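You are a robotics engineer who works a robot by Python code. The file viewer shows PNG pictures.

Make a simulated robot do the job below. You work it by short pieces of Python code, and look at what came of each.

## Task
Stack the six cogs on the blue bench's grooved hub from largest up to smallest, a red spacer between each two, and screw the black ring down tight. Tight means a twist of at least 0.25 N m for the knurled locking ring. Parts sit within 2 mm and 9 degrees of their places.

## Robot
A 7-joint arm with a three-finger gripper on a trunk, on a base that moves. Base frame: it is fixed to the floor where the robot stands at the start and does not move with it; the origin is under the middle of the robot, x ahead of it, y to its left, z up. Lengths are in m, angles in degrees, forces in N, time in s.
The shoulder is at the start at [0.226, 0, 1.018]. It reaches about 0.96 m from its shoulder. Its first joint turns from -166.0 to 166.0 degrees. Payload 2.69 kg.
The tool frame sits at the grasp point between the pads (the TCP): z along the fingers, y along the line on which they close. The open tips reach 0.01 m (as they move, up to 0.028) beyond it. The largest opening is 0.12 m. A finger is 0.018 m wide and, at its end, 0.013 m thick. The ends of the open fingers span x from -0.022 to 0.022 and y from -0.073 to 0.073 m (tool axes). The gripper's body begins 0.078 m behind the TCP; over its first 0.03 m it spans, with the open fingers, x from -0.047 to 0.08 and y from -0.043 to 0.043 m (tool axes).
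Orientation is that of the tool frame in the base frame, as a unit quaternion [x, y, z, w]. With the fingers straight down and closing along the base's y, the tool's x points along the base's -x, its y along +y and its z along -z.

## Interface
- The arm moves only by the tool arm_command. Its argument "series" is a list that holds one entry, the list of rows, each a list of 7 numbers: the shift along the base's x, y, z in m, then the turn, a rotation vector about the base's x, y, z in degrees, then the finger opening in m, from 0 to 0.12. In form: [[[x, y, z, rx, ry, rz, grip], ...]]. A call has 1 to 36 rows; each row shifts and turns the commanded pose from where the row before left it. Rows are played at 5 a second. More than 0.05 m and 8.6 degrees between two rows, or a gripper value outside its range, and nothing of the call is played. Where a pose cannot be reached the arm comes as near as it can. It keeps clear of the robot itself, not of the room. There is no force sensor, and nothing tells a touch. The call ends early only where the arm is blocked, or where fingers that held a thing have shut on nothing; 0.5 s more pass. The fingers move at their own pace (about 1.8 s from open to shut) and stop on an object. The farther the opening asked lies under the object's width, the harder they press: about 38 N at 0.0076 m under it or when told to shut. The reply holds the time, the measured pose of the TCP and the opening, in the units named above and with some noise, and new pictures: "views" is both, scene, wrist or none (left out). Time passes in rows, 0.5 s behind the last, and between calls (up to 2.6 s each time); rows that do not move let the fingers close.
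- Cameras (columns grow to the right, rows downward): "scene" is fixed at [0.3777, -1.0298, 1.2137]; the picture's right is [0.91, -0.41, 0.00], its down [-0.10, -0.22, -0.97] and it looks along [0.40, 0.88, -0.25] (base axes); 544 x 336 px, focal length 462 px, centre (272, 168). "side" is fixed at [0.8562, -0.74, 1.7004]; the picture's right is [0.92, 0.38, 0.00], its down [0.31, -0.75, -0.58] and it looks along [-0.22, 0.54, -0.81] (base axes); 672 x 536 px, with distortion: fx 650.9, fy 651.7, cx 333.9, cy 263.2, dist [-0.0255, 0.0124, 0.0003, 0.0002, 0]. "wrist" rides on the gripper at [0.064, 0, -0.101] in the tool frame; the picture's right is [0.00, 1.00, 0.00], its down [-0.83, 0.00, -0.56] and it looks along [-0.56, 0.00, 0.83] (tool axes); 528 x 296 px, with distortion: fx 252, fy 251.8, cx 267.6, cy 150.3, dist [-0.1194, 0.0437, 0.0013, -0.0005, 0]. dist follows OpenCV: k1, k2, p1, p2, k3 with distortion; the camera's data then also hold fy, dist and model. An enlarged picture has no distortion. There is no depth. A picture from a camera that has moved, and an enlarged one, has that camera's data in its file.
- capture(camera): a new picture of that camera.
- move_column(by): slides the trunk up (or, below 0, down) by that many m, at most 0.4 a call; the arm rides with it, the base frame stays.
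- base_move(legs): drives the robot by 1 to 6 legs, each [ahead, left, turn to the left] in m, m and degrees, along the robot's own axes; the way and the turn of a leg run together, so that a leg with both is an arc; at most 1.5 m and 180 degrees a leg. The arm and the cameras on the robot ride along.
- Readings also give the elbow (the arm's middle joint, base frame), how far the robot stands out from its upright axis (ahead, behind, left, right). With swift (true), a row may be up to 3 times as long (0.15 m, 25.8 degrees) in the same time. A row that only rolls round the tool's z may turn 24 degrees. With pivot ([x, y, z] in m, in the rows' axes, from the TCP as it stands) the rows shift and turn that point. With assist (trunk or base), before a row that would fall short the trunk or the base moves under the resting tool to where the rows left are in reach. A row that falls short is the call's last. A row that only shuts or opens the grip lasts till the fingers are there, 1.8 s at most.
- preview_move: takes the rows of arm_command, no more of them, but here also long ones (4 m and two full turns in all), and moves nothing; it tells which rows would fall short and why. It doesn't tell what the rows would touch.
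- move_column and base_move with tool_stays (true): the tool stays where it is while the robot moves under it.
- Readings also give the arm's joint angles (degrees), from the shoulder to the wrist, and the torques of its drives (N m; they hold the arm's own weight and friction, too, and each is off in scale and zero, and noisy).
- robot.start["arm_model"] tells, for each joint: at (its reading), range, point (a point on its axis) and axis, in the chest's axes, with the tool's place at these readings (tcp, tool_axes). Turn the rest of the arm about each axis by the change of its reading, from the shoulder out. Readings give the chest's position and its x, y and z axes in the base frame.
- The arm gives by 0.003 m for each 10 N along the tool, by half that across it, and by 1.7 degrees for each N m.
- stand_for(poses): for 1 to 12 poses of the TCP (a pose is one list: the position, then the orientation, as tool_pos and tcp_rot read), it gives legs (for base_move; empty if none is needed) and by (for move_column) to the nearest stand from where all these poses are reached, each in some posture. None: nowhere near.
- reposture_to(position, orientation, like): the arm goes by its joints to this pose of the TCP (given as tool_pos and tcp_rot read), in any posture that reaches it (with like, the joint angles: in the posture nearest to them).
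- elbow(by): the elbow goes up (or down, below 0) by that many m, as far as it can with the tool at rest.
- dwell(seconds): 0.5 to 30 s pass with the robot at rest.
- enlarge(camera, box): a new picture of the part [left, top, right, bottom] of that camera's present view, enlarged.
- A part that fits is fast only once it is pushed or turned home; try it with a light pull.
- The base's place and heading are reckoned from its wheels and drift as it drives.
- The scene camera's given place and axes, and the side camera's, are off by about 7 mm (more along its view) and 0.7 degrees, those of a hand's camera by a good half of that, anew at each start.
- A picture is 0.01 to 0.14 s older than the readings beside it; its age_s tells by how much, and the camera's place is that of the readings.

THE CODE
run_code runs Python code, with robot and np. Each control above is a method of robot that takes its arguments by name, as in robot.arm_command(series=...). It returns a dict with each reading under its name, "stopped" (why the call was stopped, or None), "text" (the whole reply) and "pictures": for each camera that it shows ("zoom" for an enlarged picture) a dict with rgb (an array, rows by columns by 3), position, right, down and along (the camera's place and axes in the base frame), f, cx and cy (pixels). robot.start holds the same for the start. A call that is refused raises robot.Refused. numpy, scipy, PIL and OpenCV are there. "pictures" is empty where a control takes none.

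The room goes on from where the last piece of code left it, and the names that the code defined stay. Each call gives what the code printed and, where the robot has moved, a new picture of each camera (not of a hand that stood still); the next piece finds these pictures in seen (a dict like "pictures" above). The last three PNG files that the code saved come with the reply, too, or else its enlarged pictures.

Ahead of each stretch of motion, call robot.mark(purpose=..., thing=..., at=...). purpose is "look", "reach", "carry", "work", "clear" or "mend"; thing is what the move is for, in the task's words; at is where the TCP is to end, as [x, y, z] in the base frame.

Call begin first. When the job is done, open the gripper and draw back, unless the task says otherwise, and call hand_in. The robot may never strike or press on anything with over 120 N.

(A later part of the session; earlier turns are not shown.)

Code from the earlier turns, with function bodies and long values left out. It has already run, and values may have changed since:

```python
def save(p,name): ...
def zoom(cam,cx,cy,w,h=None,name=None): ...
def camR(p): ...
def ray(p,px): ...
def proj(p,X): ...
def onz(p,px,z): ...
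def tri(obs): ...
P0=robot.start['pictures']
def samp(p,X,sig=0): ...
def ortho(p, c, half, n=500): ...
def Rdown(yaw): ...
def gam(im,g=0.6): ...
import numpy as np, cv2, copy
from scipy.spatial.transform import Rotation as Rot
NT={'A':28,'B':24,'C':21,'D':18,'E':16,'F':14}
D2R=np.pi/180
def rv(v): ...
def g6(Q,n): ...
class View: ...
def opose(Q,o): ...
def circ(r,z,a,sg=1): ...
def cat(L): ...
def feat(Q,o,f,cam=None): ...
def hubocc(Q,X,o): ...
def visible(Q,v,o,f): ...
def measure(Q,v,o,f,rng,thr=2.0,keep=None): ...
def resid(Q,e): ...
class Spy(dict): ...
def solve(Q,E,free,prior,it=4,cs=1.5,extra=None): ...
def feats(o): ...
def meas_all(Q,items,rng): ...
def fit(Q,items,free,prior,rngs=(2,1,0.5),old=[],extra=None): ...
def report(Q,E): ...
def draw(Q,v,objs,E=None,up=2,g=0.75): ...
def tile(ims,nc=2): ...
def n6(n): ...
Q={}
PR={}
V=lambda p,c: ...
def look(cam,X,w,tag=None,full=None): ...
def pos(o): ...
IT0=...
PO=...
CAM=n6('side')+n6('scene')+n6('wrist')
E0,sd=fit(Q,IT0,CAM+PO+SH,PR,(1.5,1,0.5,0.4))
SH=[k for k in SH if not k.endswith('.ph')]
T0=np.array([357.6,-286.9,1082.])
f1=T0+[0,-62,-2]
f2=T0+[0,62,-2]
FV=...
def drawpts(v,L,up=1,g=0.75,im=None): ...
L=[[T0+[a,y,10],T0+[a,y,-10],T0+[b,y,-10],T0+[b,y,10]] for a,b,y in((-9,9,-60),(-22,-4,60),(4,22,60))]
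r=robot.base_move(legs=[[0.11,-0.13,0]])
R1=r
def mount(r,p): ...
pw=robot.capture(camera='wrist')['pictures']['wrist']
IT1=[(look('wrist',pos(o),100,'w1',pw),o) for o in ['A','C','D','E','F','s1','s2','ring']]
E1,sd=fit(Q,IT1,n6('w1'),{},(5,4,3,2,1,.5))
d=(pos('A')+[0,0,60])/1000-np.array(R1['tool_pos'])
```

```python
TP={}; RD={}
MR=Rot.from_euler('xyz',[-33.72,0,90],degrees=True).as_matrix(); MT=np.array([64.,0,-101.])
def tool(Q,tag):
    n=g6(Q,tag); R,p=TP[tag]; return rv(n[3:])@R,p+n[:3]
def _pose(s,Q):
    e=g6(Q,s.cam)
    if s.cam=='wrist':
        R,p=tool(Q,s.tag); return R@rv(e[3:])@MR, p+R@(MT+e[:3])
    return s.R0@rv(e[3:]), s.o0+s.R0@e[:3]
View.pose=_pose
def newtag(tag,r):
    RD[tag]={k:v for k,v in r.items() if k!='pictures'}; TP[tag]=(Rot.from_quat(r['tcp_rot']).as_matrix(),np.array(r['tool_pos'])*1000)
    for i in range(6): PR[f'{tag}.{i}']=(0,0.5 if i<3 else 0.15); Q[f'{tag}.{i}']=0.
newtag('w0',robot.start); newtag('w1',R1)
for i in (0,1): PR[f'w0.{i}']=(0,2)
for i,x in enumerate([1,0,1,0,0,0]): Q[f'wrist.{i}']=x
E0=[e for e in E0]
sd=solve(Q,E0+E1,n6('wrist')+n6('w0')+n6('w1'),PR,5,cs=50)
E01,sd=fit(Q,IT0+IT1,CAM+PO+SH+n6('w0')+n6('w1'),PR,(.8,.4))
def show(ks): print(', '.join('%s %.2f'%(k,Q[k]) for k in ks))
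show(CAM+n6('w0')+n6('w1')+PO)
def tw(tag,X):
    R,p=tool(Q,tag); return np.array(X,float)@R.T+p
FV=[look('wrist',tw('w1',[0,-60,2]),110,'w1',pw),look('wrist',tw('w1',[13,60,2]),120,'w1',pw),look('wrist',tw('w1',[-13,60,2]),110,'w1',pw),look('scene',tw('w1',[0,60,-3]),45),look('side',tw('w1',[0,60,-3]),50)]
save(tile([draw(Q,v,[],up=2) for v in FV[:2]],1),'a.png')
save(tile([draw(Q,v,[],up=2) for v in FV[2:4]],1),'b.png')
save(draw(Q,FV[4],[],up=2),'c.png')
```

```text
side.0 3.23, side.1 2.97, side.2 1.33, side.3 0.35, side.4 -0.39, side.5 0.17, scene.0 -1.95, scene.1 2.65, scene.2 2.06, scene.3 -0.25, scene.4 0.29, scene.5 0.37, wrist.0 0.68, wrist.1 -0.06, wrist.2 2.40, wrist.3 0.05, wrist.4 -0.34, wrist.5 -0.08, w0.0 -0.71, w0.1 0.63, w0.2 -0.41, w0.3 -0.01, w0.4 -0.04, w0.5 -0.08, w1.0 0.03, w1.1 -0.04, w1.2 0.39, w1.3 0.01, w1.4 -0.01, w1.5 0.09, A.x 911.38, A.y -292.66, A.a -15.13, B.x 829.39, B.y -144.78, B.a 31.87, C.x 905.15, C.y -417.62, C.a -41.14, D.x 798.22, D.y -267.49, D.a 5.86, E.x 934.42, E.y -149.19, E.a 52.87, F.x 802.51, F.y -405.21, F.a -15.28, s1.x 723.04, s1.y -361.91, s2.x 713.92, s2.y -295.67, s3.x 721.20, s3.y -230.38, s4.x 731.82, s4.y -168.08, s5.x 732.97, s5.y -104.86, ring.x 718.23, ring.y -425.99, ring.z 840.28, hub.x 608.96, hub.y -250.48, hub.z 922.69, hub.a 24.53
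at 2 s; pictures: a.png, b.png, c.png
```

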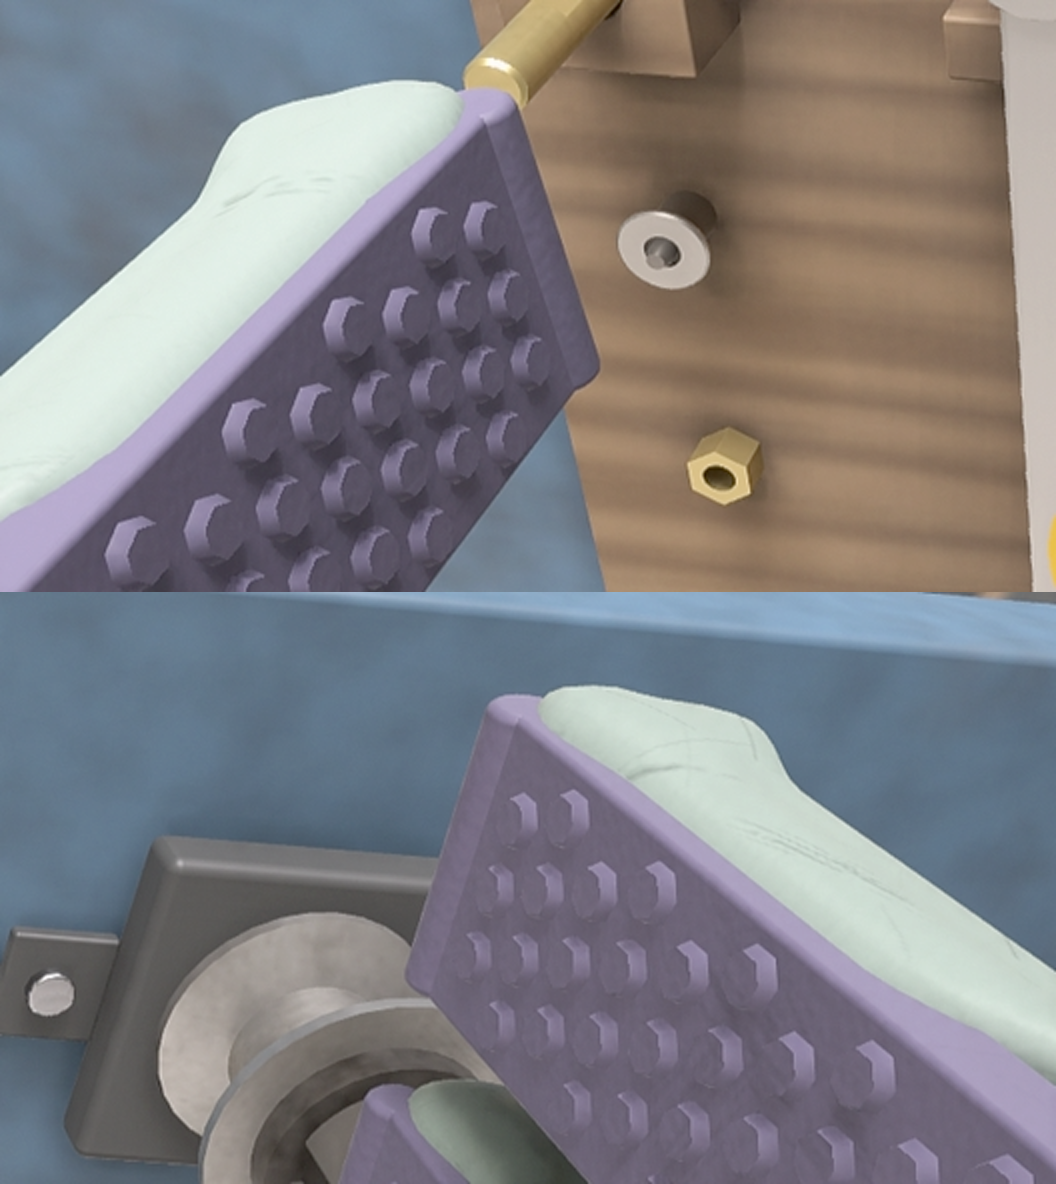

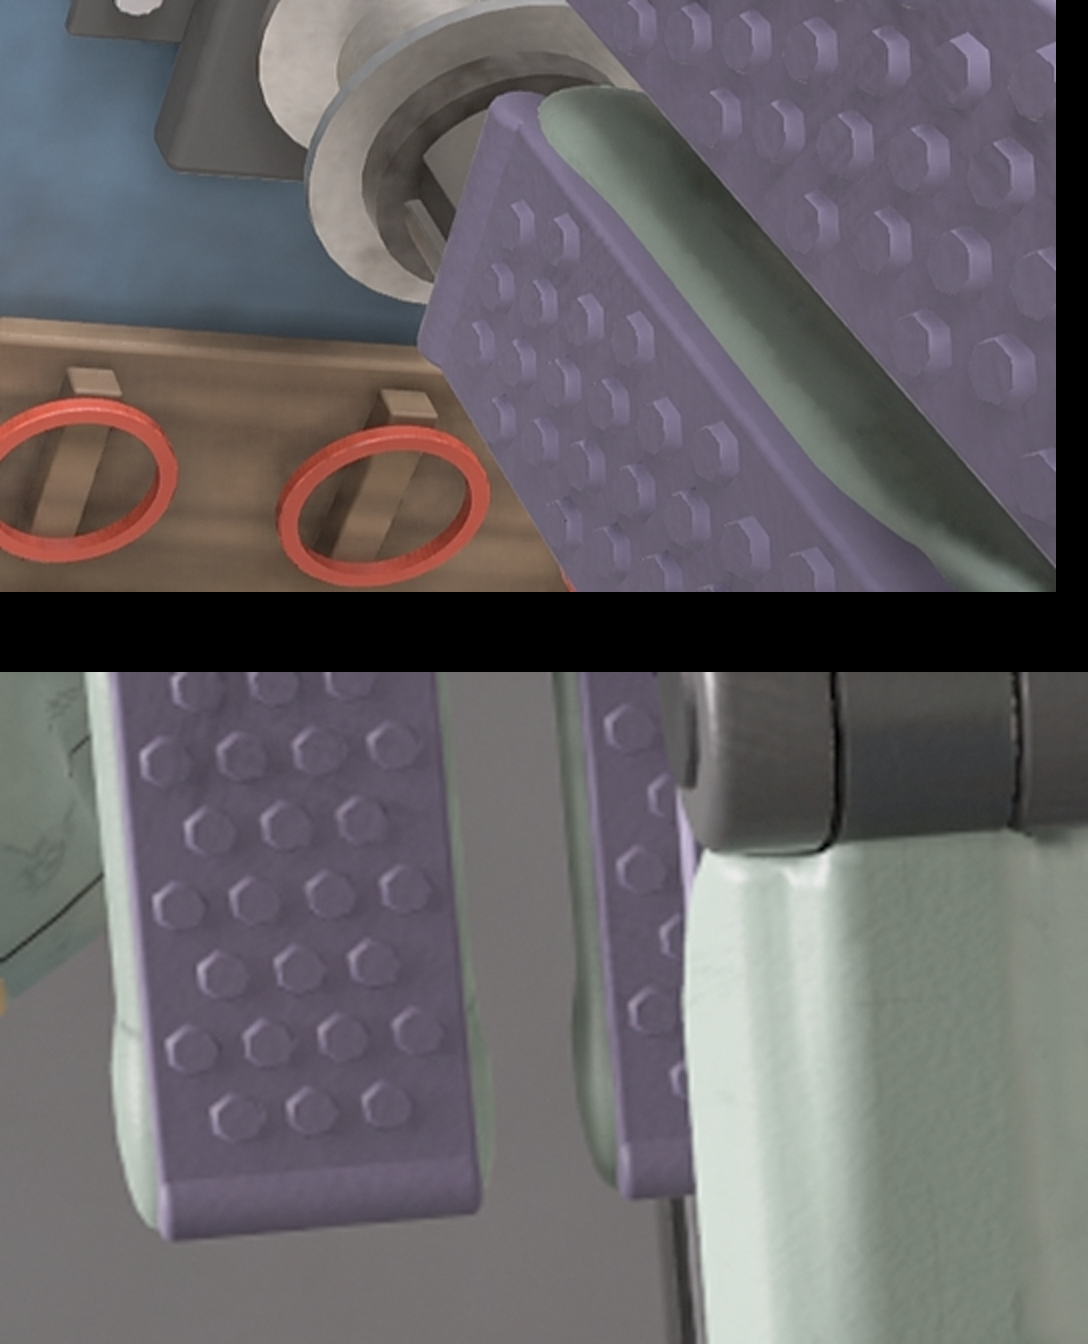

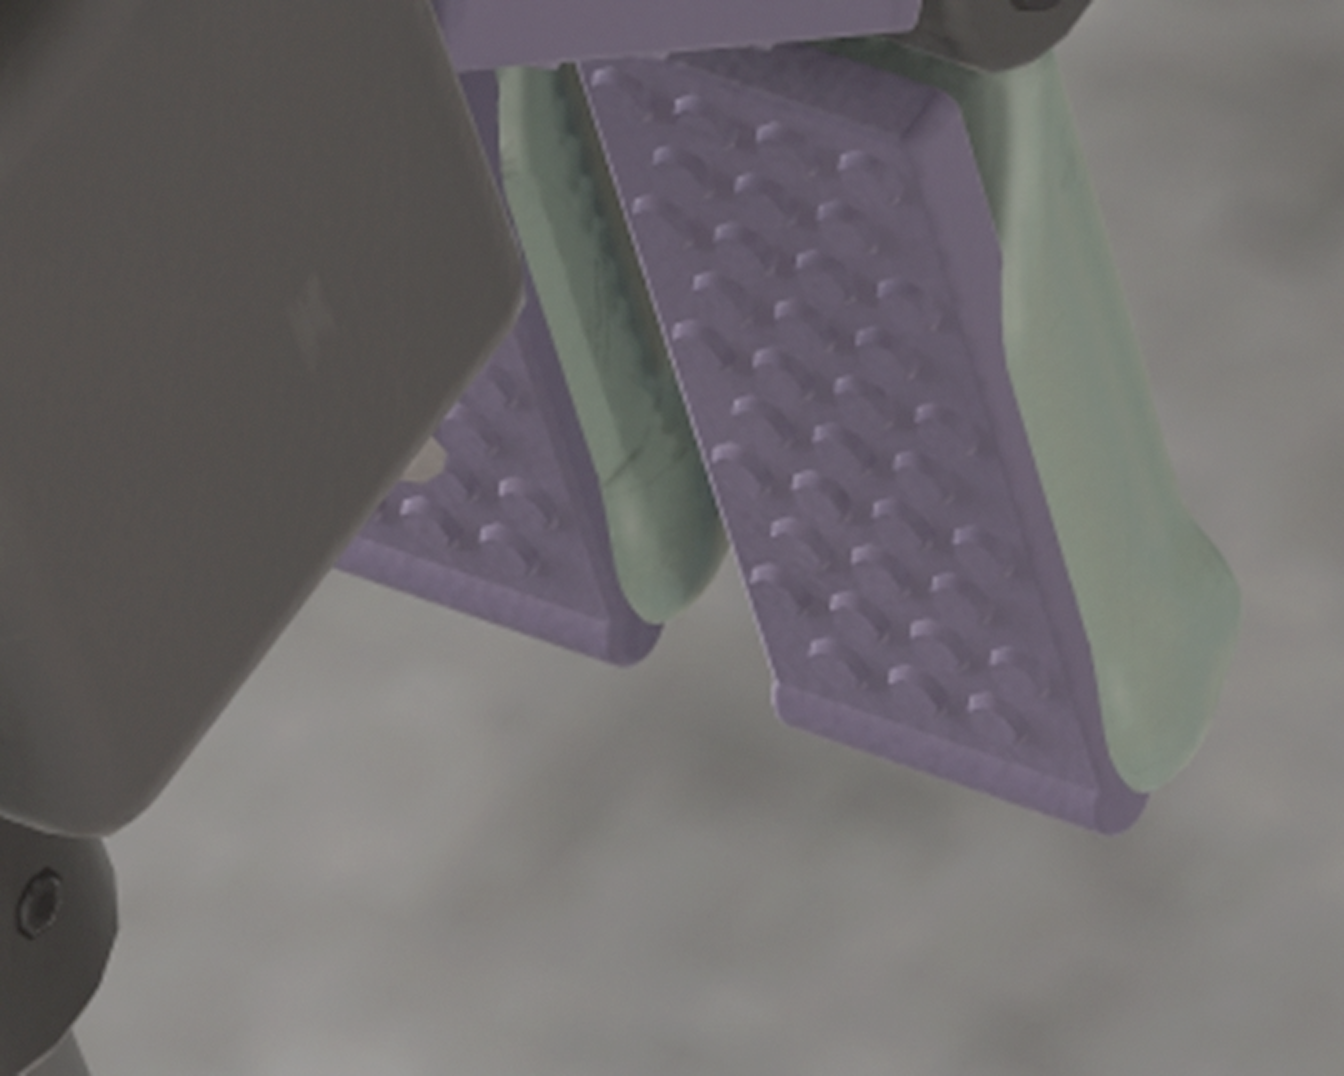

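```python
FX={'S':(0,-1),'P':(13,1),'M':(-13,1)}
def stud(q,tag,fn,row,j):
    xc,sg=FX[fn]; n=3 if row%2==0 else 4
    return [xc+((n-1)/2-j)*q['f.s'], sg*(q[tag+'.w']/2+q['f.dy']), q[tag+'.tip']-q['f.z0']-row*q['f.q']]
def studobs(v,tag,fn,rows,oy=0,sig=1.):
    ids=[(r,j) for r,L in rows.items() for j in range(len(L))]; uv=(np.array([p for L in rows.values() for p in L])-[0,oy])/2
    def f(q):
        R,p=tool(q,tag); return ((v.pr(q,np.array([stud(q,tag,fn,*i) for i in ids])@R.T+p)-uv)/sig).ravel()
    return f
EX=[studobs(FV[3],'w1','P',{0:[(238,1117),(312,1111),(386,1106)],1:[(192,1050),(268,1043),(343,1037),(418,1031)],3:[(179,907),(255,901),(331,894),(406,888)],5:[(165,762),(241,756),(317,750),(393,744)]},672),
studobs(FV[3],'w1','M',{1:[(653,1013)],3:[(642,870)],5:[(630,727)]},672),
studobs(FV[0],'w1','S',{0:[(488,231),(511,298),(533,364)],1:[(438,238),(463,309),(488,375),(508,440)],2:[(411,318),(436,388),(461,455)],3:[(353,329),(380,402),(408,471),(435,537)],5:[(253,434),(287,511),(315,582)]}),
studobs(FV[1],'w1','P',{0:[(517,823),(494,892),(473,958)],1:[(566,821),(540,892),(517,962),(496,1025)],2:[(593,892),(567,966),(541,1032)],3:[(652,893),(622,969),(596,1041),(567,1108)],5:[(751,977),(719,1056),(685,1132)]},592),
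studobs(FV[2],'w1','M',{0:[(516,227),(497,288),(479,346)],1:[(561,240),(538,303),(517,364),(497,420)],3:[(632,340),(607,405),(580,466),(563,523)],5:[(711,453),(684,521),(657,583)]}),
studobs(FV[4],'w1','M',{0:[(838,668),(917,696),(996,722)],1:[(781,592),(859,621),(939,649),(1019,676)],3:[(741,472),(821,500),(902,528),(983,556)]},0,2.5)]
Q.update({'f.s':4.3,'f.q':3.8,'f.dy':0.,'f.z0':6.3,'f.r':1.75,'w1.w':119.7,'w1.tip':10.,'w0.w':119.7,'w0.tip':10.})
FS=['f.s','f.q','f.dy','f.z0']
PR['f.z0']=(6.3,.1)
sd=solve(Q,E01,CAM+PO+SH+n6('w0')+n6('w1')+FS,PR,8,extra=EX)
print([np.sqrt(np.mean(e(Q)**2)).round(2) for e in EX]); show(CAM+n6('w0')+n6('w1')+FS)
_feat0=feat; _vis0=visible; _feats0=feats
def feat(Q,o,f,cam=None):
    if not f.startswith('lip'): return _feat0(Q,o,f,cam)
    tag=o[2:]; R,p=tool(Q,tag); xc,sg=FX[f[3]]; r=Q['f.r']
    c=np.array([sg*(Q[tag+'.w']/2+r)+Q.get(tag+'.y'+f[3],0),Q[tag+'.tip']-r]); v=(R.T@(cam-p))[1:]-c
    a=np.arctan2(v[1],v[0]); da=np.arccos(r/np.linalg.norm(v)); ns=[np.array([np.cos(a+s*da),np.sin(a+s*da)]) for s in(1,-1)]
    n=max(ns,key=lambda n:n@[-sg,1]); xs=xc+np.linspace(-7,7,15)
    X=np.c_[xs,np.tile(c+r*n,(15,1))]; return X@R.T+p,np.tile(R[:,0],(15,1)),np.tile(R@np.r_[0,n],(15,1))
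def visible(Q,v,o,f):
    if not f.startswith('lip'): return _vis0(Q,v,o,f)
    c=v.pose(Q)[1]; X,T,N=feat(Q,o,f,c); R,p=tool(Q,o[2:])
    return X,T,N,((c-X)@R[:,1])*FX[f[3]][1]<0
def feats(o): return ['lipS','lipP','lipM'] if o.startswith('f:') else _feats0(o)
def resid(Q,e):
    v=e['v']
    X=feat(Q,e['o'],e['f'],v.pose(Q)[1] if e['f'][:3] in('sil','lip') else None)[0][e['I']]
    return ((v.pr(Q,X)-e['uv'])*e['n']).sum(1)/e['sig']
ITF=[(FV[0],'f:w1',['lipS']),(FV[1],'f:w1',['lipP']),(FV[2],'f:w1',['lipM']),(FV[3],'f:w1',['lipP']),(FV[4],'f:w1',['lipM','lipP'])]
del PR['f.z0']; PR['f.r']=(1.75,.1); FS+=['f.r']
EF,sd=fit(Q,ITF,CAM+PO+SH+n6('w0')+n6('w1')+FS+['w1.w'],PR,(1.5,.8,.4),old=E01,extra=EX)
print([np.sqrt(np.mean(e(Q)**2)).round(2) for e in EX],[(resid(Q,e)*e['sig']/e['sc']).mean().round(3) for e in EF]); show(CAM+n6('w0')+n6('w1')+FS+['w1.w','A.R','A.x','A.y','cog.z']); print({k:round(sd[k],2) for k in n6('wrist')+['w1.w']})
save(tile([draw(Q,v,['f:w1'],up=1) for v in FV],2),'a.png')
```

```text
[np.float64(0.55), np.float64(0.61), np.float64(1.31), np.float64(1.13), np.float64(0.78), np.float64(0.39)]
side.0 4.67, side.1 3.76, side.2 2.37, side.3 0.37, side.4 -0.39, side.5 0.16, scene.0 -1.42, scene.1 4.28, scene.2 2.93, scene.3 -0.25, scene.4 0.28, scene.5 0.37, wrist.0 -0.08, wrist.1 0.70, wrist.2 4.20, wrist.3 -0.20, wrist.4 -0.18, wrist.5 -0.09, w0.0 -0.85, w0.1 0.73, w0.2 -0.24, w0.3 -0.27, w0.4 -0.20, w0.5 -0.08, w1.0 0.03, w1.1 -0.05, w1.2 0.53, w1.3 -0.26, w1.4 -0.17, w1.5 0.08, f.s 4.21, f.q 4.26, f.dy 0.59, f.z0 6.31
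[np.float64(0.58), np.float64(0.66), np.float64(1.3), np.float64(1.17), np.float64(0.75), np.float64(0.57)] [np.float64(-0.001), np.float64(0.011), np.float64(-0.019), np.float64(-0.002), np.float64(0.024), np.float64(-0.006)]
side.0 4.54, side.1 3.84, side.2 2.05, side.3 0.39, side.4 -0.40, side.5 0.17, scene.0 -1.46, scene.1 3.56, scene.2 2.83, scene.3 -0.25, scene.4 0.28, scene.5 0.37, wrist.0 -0.05, wrist.1 0.75, wrist.2 3.36, wrist.3 -0.19, wrist.4 -0.18, wrist.5 -0.08, w0.0 -0.78, w0.1 0.62, w0.2 -0.31, w0.3 -0.26, w0.4 -0.20, w0.5 -0.08, w1.0 0.03, w1.1 -0.04, w1.2 0.50, w1.3 -0.26, w1.4 -0.17, w1.5 0.08, f.s 4.21, f.q 4.27, f.dy 0.52, f.z0 7.08, f.r 1.76, w1.w 119.91, A.R 60.13, A.x 912.40, A.y -291.51, cog.z 843.82
{'wrist.0': np.float64(0.12), 'wrist.1': np.float64(0.14), 'wrist.2': np.float64(0.16), 'wrist.3': np.float64(0.05), 'wrist.4': np.float64(0.05), 'wrist.5': np.float64(0.03), 'w1.w': np.float64(0.18)}
at 2 s; pictures: a.png
```

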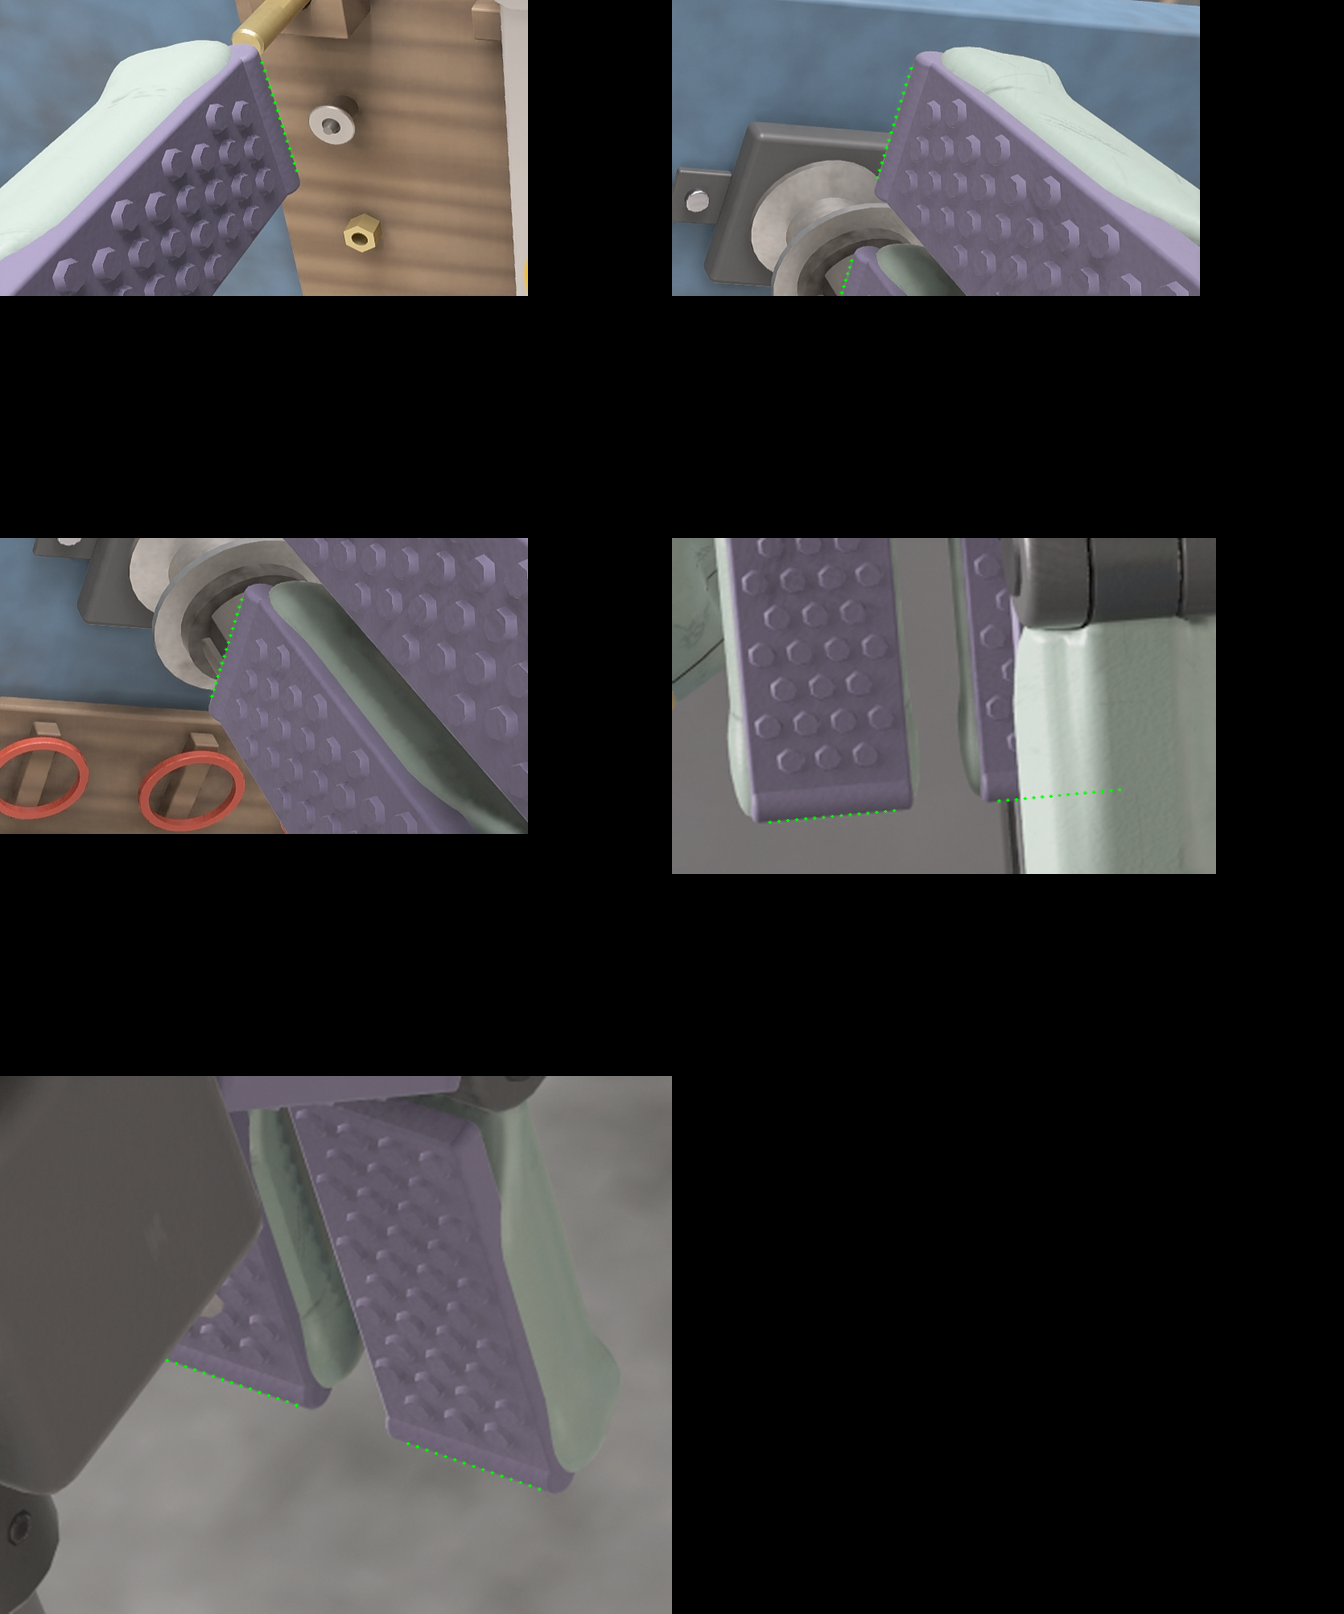

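```python
EX0=EX; EX=[(lambda q,f=f:f(q)/3) for f in EX0]
CMD={'p':np.array([465.7,-421.8,1081.5]),'R':Rdown(0),'g':120.}
LOG=[]
def rows_for(poses):
    rows=[];p,R=CMD['p'],CMD['R']
    for q,S,g in poses:
        rows.append([*map(float,(np.array(q)-p)/1000),*map(float,(S*R.inv()).as_rotvec(degrees=True)),float(min(120,g))/1000]); p,R=np.array(q,float),S
    return rows
def play(poses,quiet=False):
    global LAST
    for i in range(0,len(poses),36):
        ch=poses[i:i+36]; r=robot.arm_command(series=[rows_for(ch)]); LAST=r
        CMD.update(p=np.array(ch[-1][0],float),R=ch[-1][1],g=ch[-1][2])
        LOG.append((dict(CMD),{k:v for k,v in r.items() if k!='pictures'}))
        if not quiet: print('t',r['clock'],'cmd',CMD['p'].round(1),'read-cmd',(np.array(r['tool_pos'])*1000-CMD['p']).round(1),(Rot.from_quat(r['tcp_rot'])*CMD['R'].inv()).as_rotvec(degrees=True).round(2),'w',r['gripper_width'],'J',r['joint angles'],'T',r['joint torques'],'elb',r['elbow'],r['trunk travel left (down, up)'])
        if r['stopped']: print('STOPPED',r['text']); raise RuntimeError('stopped')
    return r
from scipy.interpolate import BSpline
def path(ctrl,R1=None,g1=None,v=200.,acc=350.,w=36.,rot=(0,1),grip=(0,1),start=None,nmin=2):
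    """smooth B-spline path from the commanded pose through control points; turn and grip change on the way"""
    p0,R0,g0=start or (CMD['p'],CMD['R'],CMD['g']); R1=R0 if R1 is None else R1; g1=g0 if g1 is None else g1
    C=np.array([p0]+[np.array(c,float) for c in ctrl]); k=min(2,len(C)-1)
    sp=BSpline(np.r_[[0]*k,np.linspace(0,1,len(C)-k+1),[1]*k],C,k); P=sp(np.linspace(0,1,600))
    S=np.r_[0,np.cumsum(np.linalg.norm(np.diff(P,axis=0),axis=1)+1e-9)]; L=S[-1]; dr=(R1*R0.inv()).as_rotvec(degrees=True)
    ta=min(v/acc,np.sqrt(L/acc)); T=ta+L/(acc*ta); n=max(nmin,int(np.ceil(T*5))); fa=min(.5,ta/T)
    while True:
        t=np.arange(1,n+1)/n; s=np.where(t<fa,t*t/(2*fa),np.where(t>1-fa,1-fa-(1-t)**2/(2*fa),t-fa/2))/(1-fa)
        fr=np.clip((s-rot[0])/(rot[1]-rot[0]),0,1); fg=np.clip((s-grip[0])/(grip[1]-grip[0]),0,1)
        if np.diff(np.r_[0,fr]).max()*np.linalg.norm(dr)<=w/5: break
        n+=1
    return [(np.array([np.interp(a*L,S,P[:,i]) for i in range(3)]),Rot.from_rotvec(dr*b,degrees=True)*R0,g0+(g1-g0)*c) for a,b,c in zip(s,fr,fg)]
def mark(purpose,thing,p): robot.mark(purpose=purpose,thing=thing,at=[round(float(x)/1000,4) for x in p])
UP=np.array([0,0,1.])
psiA=Q['A.a']+Q['A.ph']-90+6*360/28; print(psiA)
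tgt=pos('A')+UP*22
mark('reach','largest cog',pos('A'))
r=play(path([tgt+[-60,-15,130],tgt+UP*40,tgt],Rdown(psiA),rot=(0,.85)))
```

```text
-23.707567921834297
t 5.7 cmd [ 912.4 -291.5  865.8] read-cmd [-0.8  0.2 -0.3] [-0.09  0.14 -0.31] w 0.1197 J [-24.3, 97.8, 87.2, 77.9, 82.8, 94.3, 149.7] T [-0.93, 21.97, -9.65, -0.53, 0.21, -0.12, -0.05] elb [0.6744, -0.0213, 1.0687] [-0.595, 0.018]
at 6 s; pictures: scene, wrist, side
```

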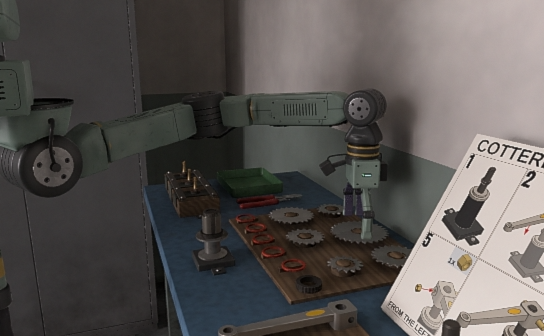

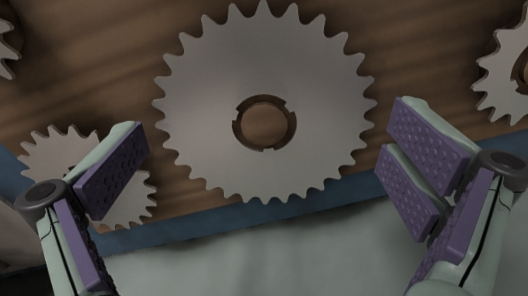

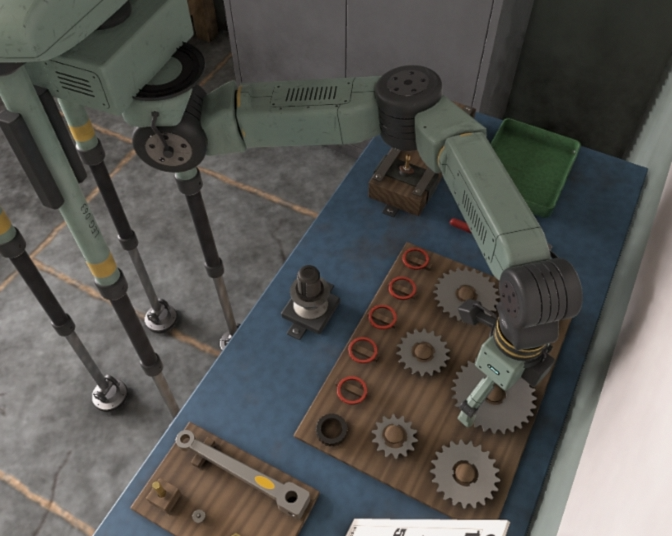

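```python
NTAG=[1]
def lookw(X,w,tag): return look('wrist',X,w,tag,P0['wrist'])
def nexttag(tip=10.):
    NTAG[0]+=1; tag=f'w{NTAG[0]}'; newtag(tag,LAST); RD[tag]['cmd']=dict(CMD); Q[tag+'.w']=LAST['gripper_width']*1000; Q[tag+'.tip']=tip; return tag
def intool(tag,X):
    R,p=tool(Q,tag); return (np.array(X)-p)@R
def terr(tag):
    R,p=tool(Q,tag); c=RD[tag]['cmd']; return p-c['p'],(Rot.from_matrix(R)*c['R'].inv()).as_rotvec(degrees=True)
def tips(o):
    k=o.split('@')[0]; a=(Q[o+'.a']+Q[k+'.ph']+np.arange(NT[k])*360/NT[k]); R,t=opose(Q,o); return circ(Q[k+'.R'],0,a)[0]@R.T+t
np.set_printoptions(suppress=True,precision=2,linewidth=150)
tag=nexttag()
IT2=[(lookw(tw(tag,[5,0,22]),400,tag),'A')]
E2,sd=fit(Q,IT2,n6(tag),PR,(3,2,1,.5))
IT2+=[(lookw(tw(tag,[x,y,22]),200,tag),'A') for x,y in((0,0),(25,35),(25,-35),(-35,0))]+[(lookw(pos('B'),180,tag),'B',['teeth'])]
IT2+=[(lookw(tw(tag,[FX[f][0],60*FX[f][1],8]),100,tag),'f:'+tag,['lip'+f]) for f in 'SPM']+[(look('scene',tw(tag,[0,60,8]),91),'f:'+tag,['lipP','lipM'])]
E2,sd=fit(Q,IT2[:6],n6(tag),{},(1,.5))
TAGS=['w0','w1','w2']
ALLF=lambda:CAM+PO+SH+FS+sum([n6(t) for t in TAGS],[])+['w1.w','w2.w']
E2,sd=fit(Q,IT2,ALLF(),PR,(.8,.4),old=E01+EF,extra=EX)
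report(Q,E2); show(CAM+n6('w1')+n6('w2')+['w1.w','w2.w','A.R','A.x','A.y','A.a','cog.z','hub.x','hub.y','hub.z','bore.r','tab.r','tab.w'])
print('err',terr(tag)); print('A in tool',intool(tag,pos('A'))); T=intool(tag,tips('A')); print(T[abs(T[:,1])>55])
save(tile([draw(Q,i[0],[i[1]],up=1) for i in IT2],3),'a.png')
```

```text
w2/A n708 0.022; w2/f:w2 n44 0.013; scene/f:w2 n17 0.298
side.0 3.44, side.1 3.69, side.2 4.05, side.3 0.39, side.4 -0.36, side.5 0.20, scene.0 -2.61, scene.1 3.43, scene.2 4.45, scene.3 -0.25, scene.4 0.32, scene.5 0.38, wrist.0 0.09, wrist.1 1.14, wrist.2 3.70, wrist.3 -0.06, wrist.4 -0.32, wrist.5 -0.01, w1.0 -0.08, w1.1 0.16, w1.2 0.42, w1.3 -0.13, w1.4 -0.03, w1.5 0.10, w2.0 0.10, w2.1 -0.20, w2.2 0.01, w2.3 -0.06, w2.4 -0.02, w2.5 0.13, w1.w 119.71, w2.w 119.75, A.R 60.09, A.x 911.18, A.y -291.87, A.a -15.18, cog.z 844.50, hub.x 609.30, hub.y -249.51, hub.z 921.74, bore.r 17.39, tab.r 15.10, tab.w 10.00
err (array([-0.7 ,  0.01, -0.31]), array([-0.15,  0.12, -0.18]))
A in tool [ 0.31 -0.48 21.01]
[[-12.92  58.14  20.81]
 [  0.45  59.61  20.82]
 [ 13.82  58.08  20.83]
 [ 13.55 -59.09  21.21]
 [  0.17 -60.57  21.2 ]
 [-13.2  -59.03  21.19]]
at 6 s; pictures: a.png
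```

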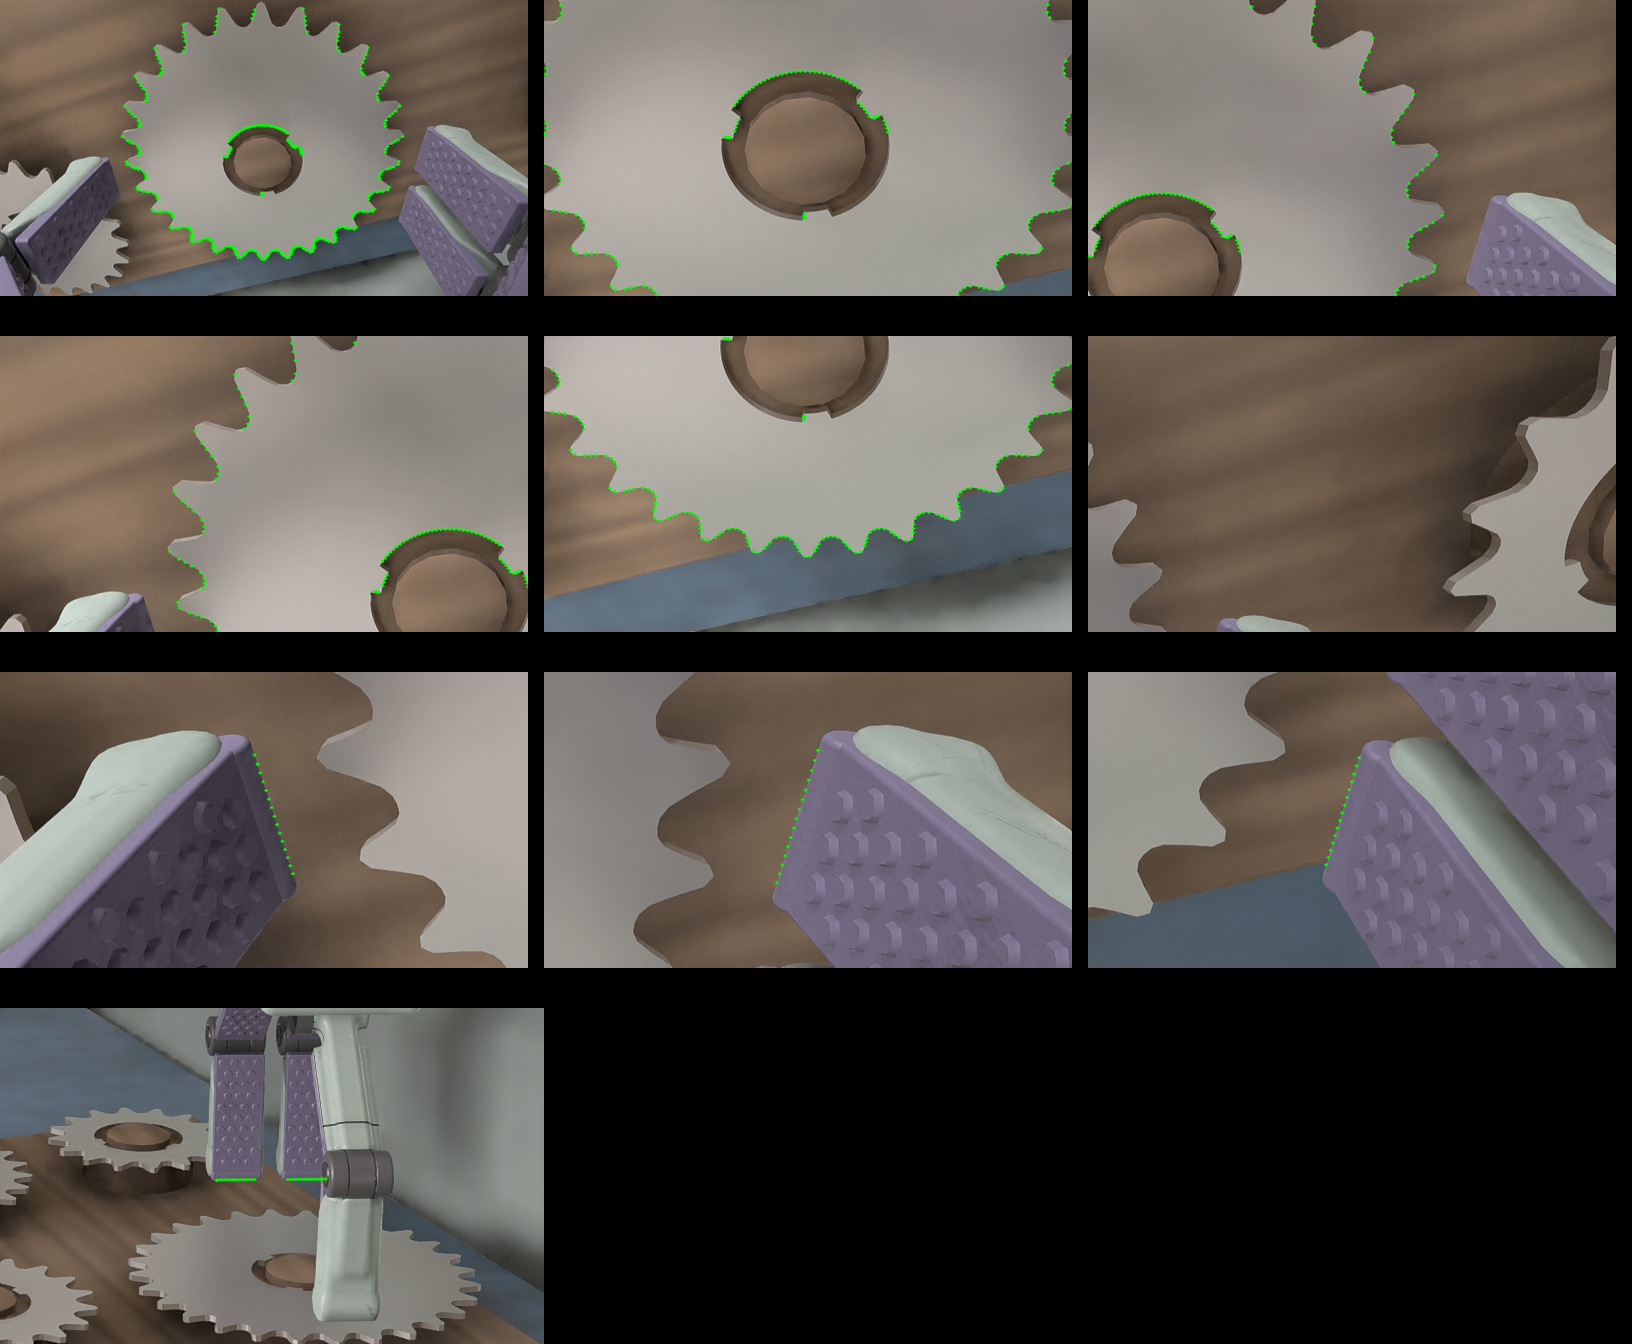

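```python
def cmd_for(tag,p,R=None):
    """command that should bring the real tool to p (and R), by the error seen at tag"""
    dp,dr=terr(tag); return np.array(p)-dp, (None if R is None else Rot.from_rotvec(-dr,degrees=True)*R)
psiA=Q['A.a']+Q['A.ph']-90+6*360/28; RA=Rdown(psiA)
p,R=cmd_for(tag,pos('A')-RA.apply([0,0.75,11.5]),RA)
play(path([p+UP*5,p],R,v=40,acc=100))
def locate(o,ws=((400,(5,0)),(200,(0,0))),tip=10.):
    tag=nexttag(tip); z=intool(tag,pos(o))[2]
    IT=[(lookw(tw(tag,[x,y,z]),w,tag),o) for w,(x,y) in ws]
    fit(Q,IT,n6(tag),PR,(2,1)); E,sd=fit(Q,IT,n6(tag),PR,(.5,.3)); report(Q,E); print(tag,'err',terr(tag),o,'in tool',intool(tag,pos(o))); return tag,IT,E
tag,IT,E=locate('A')
save(tile([draw(Q,lookw(tw(tag,[0,y,10]),120,tag),['A'],up=1) for y in(-60,60)]),'a.png')
```

```text
t 6.7 cmd [ 911.6 -292.6  856.3] read-cmd [-2.   0.3 -0.2] [-0.26  0.14 -0.44] w 0.1197 J [-24.5, 97.2, 87.7, 78.7, 83.3, 93.6, 149.3] T [-0.29, 21.56, -10.13, -0.49, 0.1, -0.06, 0.0] elb [0.6749, -0.017, 1.0657] [-0.595, 0.018]
w3/A n375 0.022
w3 err (array([-1.25,  0.35,  1.09]), array([-0.38,  0.09, -0.29])) A in tool [-0.62  0.71 12.9 ]
at 7 s; pictures: scene, wrist, side, a.png
```

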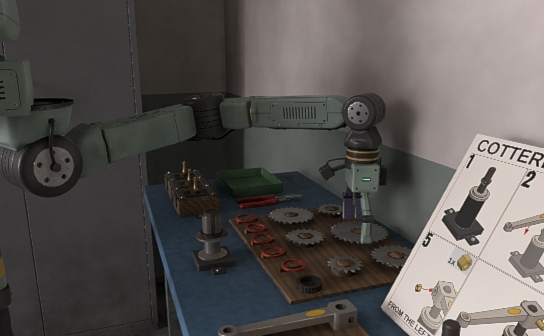

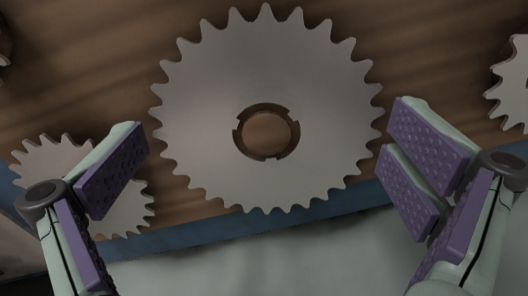

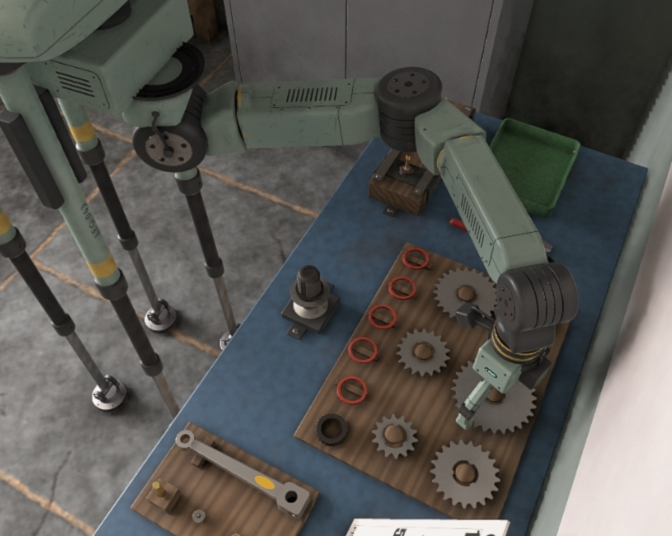

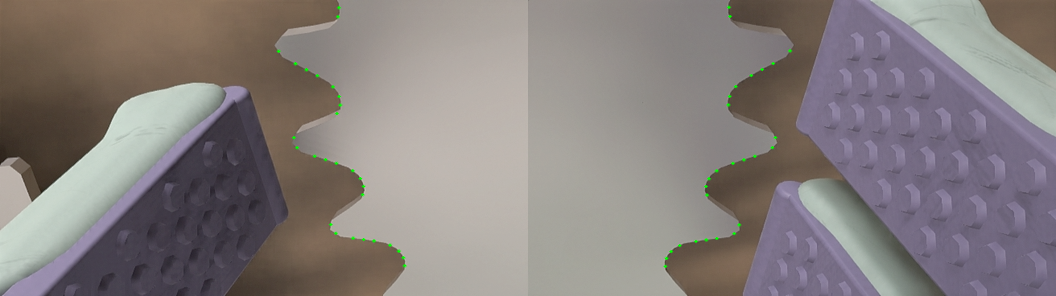

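```python
play(path([CMD['p']-UP*8.4],v=20,acc=60))
tag,IT,E=locate('A')
save(tile([draw(Q,lookw(tw(tag,[0,y,6]),120,tag),['A'],up=1) for y in(-60,60)]+[draw(Q,look('scene',pos('A'),91),['A'],up=1)]),'a.png')
```

```text
t 7.8 cmd [ 911.6 -292.6  847.9] read-cmd [-0.6  0.5  1.2] [-0.24  0.25 -0.44] w 0.1197 J [-24.6, 96.6, 88.2, 78.8, 83.8, 93.0, 149.2] T [-0.99, 21.93, -9.72, -0.4, 0.17, -0.09, 0.06] elb [0.6747, -0.0166, 1.0613] [-0.595, 0.018]
w4/A n347 0.024
w4 err (array([-1.08,  0.53,  1.39]), array([-0.37,  0.2 , -0.3 ])) A in tool [-0.56  0.45  4.81]
at 8 s; pictures: scene, wrist, side, a.png
```

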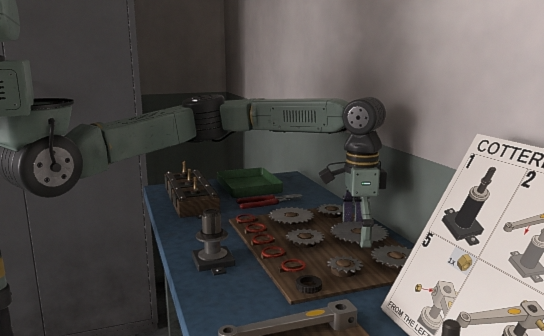

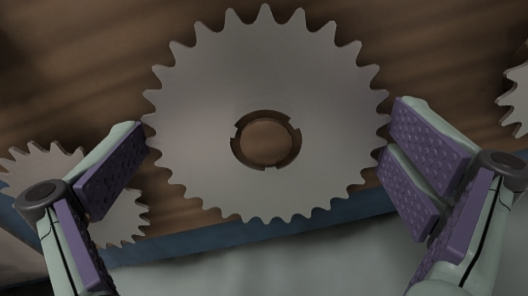

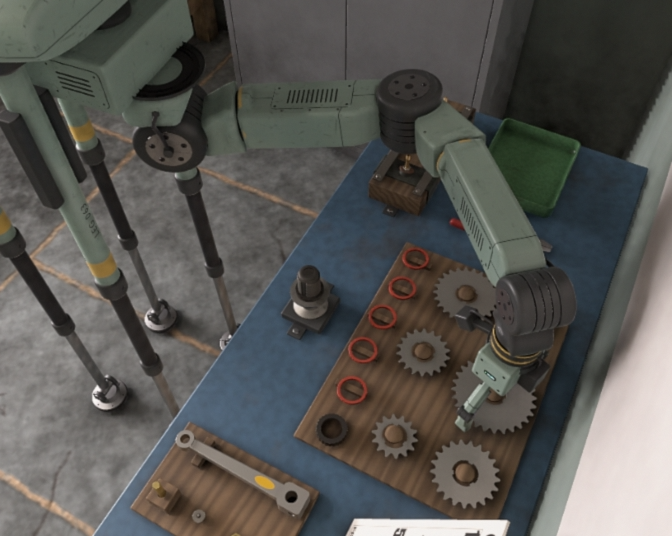

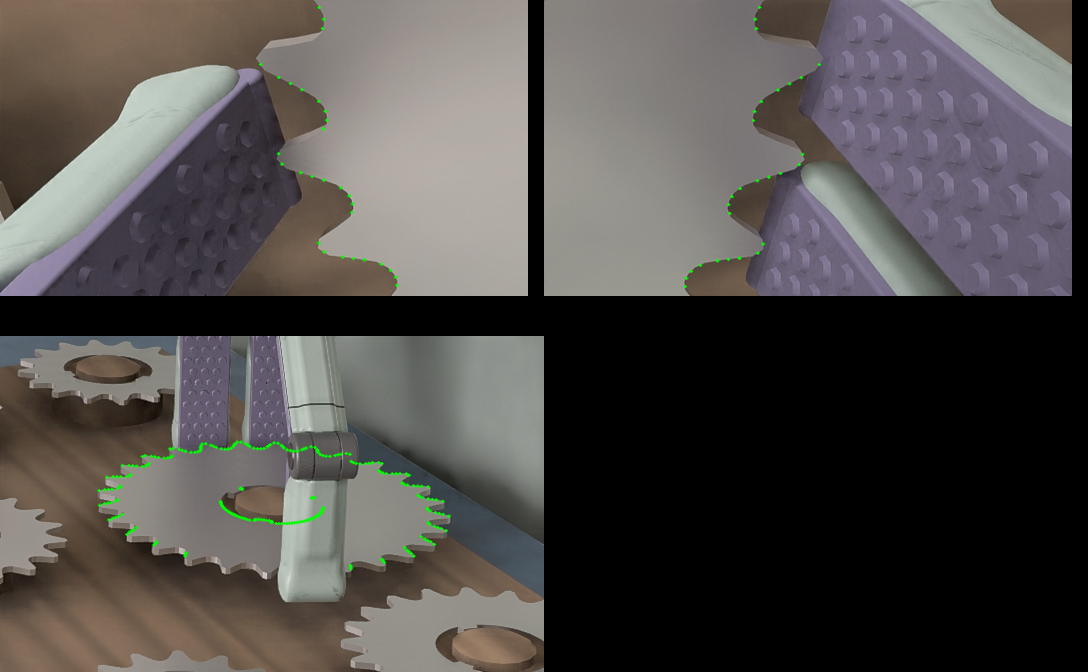

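```python
def grip(g): return play([(CMD['p'],CMD['R'],g)])
grip(112)
def setobj(o,R,t,a):
    """R: tilt matrix with yaw; store as tilt + angle"""
    n=R[:,2]; ax=np.cross([0,0,1],n); s=np.linalg.norm(ax); v=ax/(s+1e-12)*np.arcsin(s)/D2R; Y=rv(v).T@R
    Q[o+'.x'],Q[o+'.y'],Q[o+'.z']=t; Q[o+'.tx'],Q[o+'.ty']=v[:2]; Q[o+'.a']=a+np.arctan2(Y[1,0],Y[0,0])/D2R
def full(o):
    R,t=opose(Q,o); return R@rv([0,0,Q.get(o+'.a',0)]),t
def rel(tag,o):
    R,p=tool(Q,tag); S,t=full(o); return R.T@S,(t-p)@R
def ok6(o): return [o+s for s in('.x','.y','.z','.tx','.ty')]+([o+'.a'] if o[0] in NT else [])
def inhand(k,H,ws=((400,(5,0)),(200,(0,0))),rngs=(3,2,1,.5,.3),tip=10.,ft=None):
    tag=nexttag(tip); o=k+'@'+tag; R,p=tool(Q,tag); setobj(o,R@H[0],p+R@H[1],0)
    IT=[(lookw(tw(tag,[x,y,H[1][2]]),w,tag),o,ft) for w,(x,y) in ws]
    E,sd=fit(Q,IT,ok6(o),{},rngs); report(Q,E); H=rel(tag,o)
    print(tag,'in hand',H[1],'normal',H[0][:2,2]/D2R,'ang',np.arctan2(H[0][1,0],-H[0][0,0])/D2R); return tag,o,IT,E,H
H=rel(tag,'A'); print(H[1],H[0][:2,2]/D2R,np.arctan2(H[0][1,0],-H[0][0,0])/D2R)
tag,o,IT,E,H=inhand('A',H)
save(tile([draw(Q,lookw(tw(tag,[0,y,6]),120,tag),[o],up=1) for y in(-60,60)]+[draw(Q,look('scene',pos('A'),91),['A'],up=1),draw(Q,look('side',pos('A'),112),['A'],up=1)]),'a.png')
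```

```text
t 8.6 cmd [ 911.6 -292.6  847.9] read-cmd [-0.5  0.5  1.5] [ 0.16 -0.07 -0.33] w 0.1158 J [-24.5, 96.8, 88.3, 78.9, 84.0, 93.1, 149.1] T [-0.16, 21.4, -8.68, -0.56, 0.22, -0.1, 0.0] elb [0.676, -0.0176, 1.0602] [-0.595, 0.018]
[-0.56  0.45  4.81] [-0.01 -0.23] 8.693479081259726
w5/A@w5 n353 0.025
w5 in hand [-0.53 -0.14  5.07] normal [-0.09  0.35] ang 8.774842352694176
at 9 s; pictures: scene, wrist, side, a.png
```

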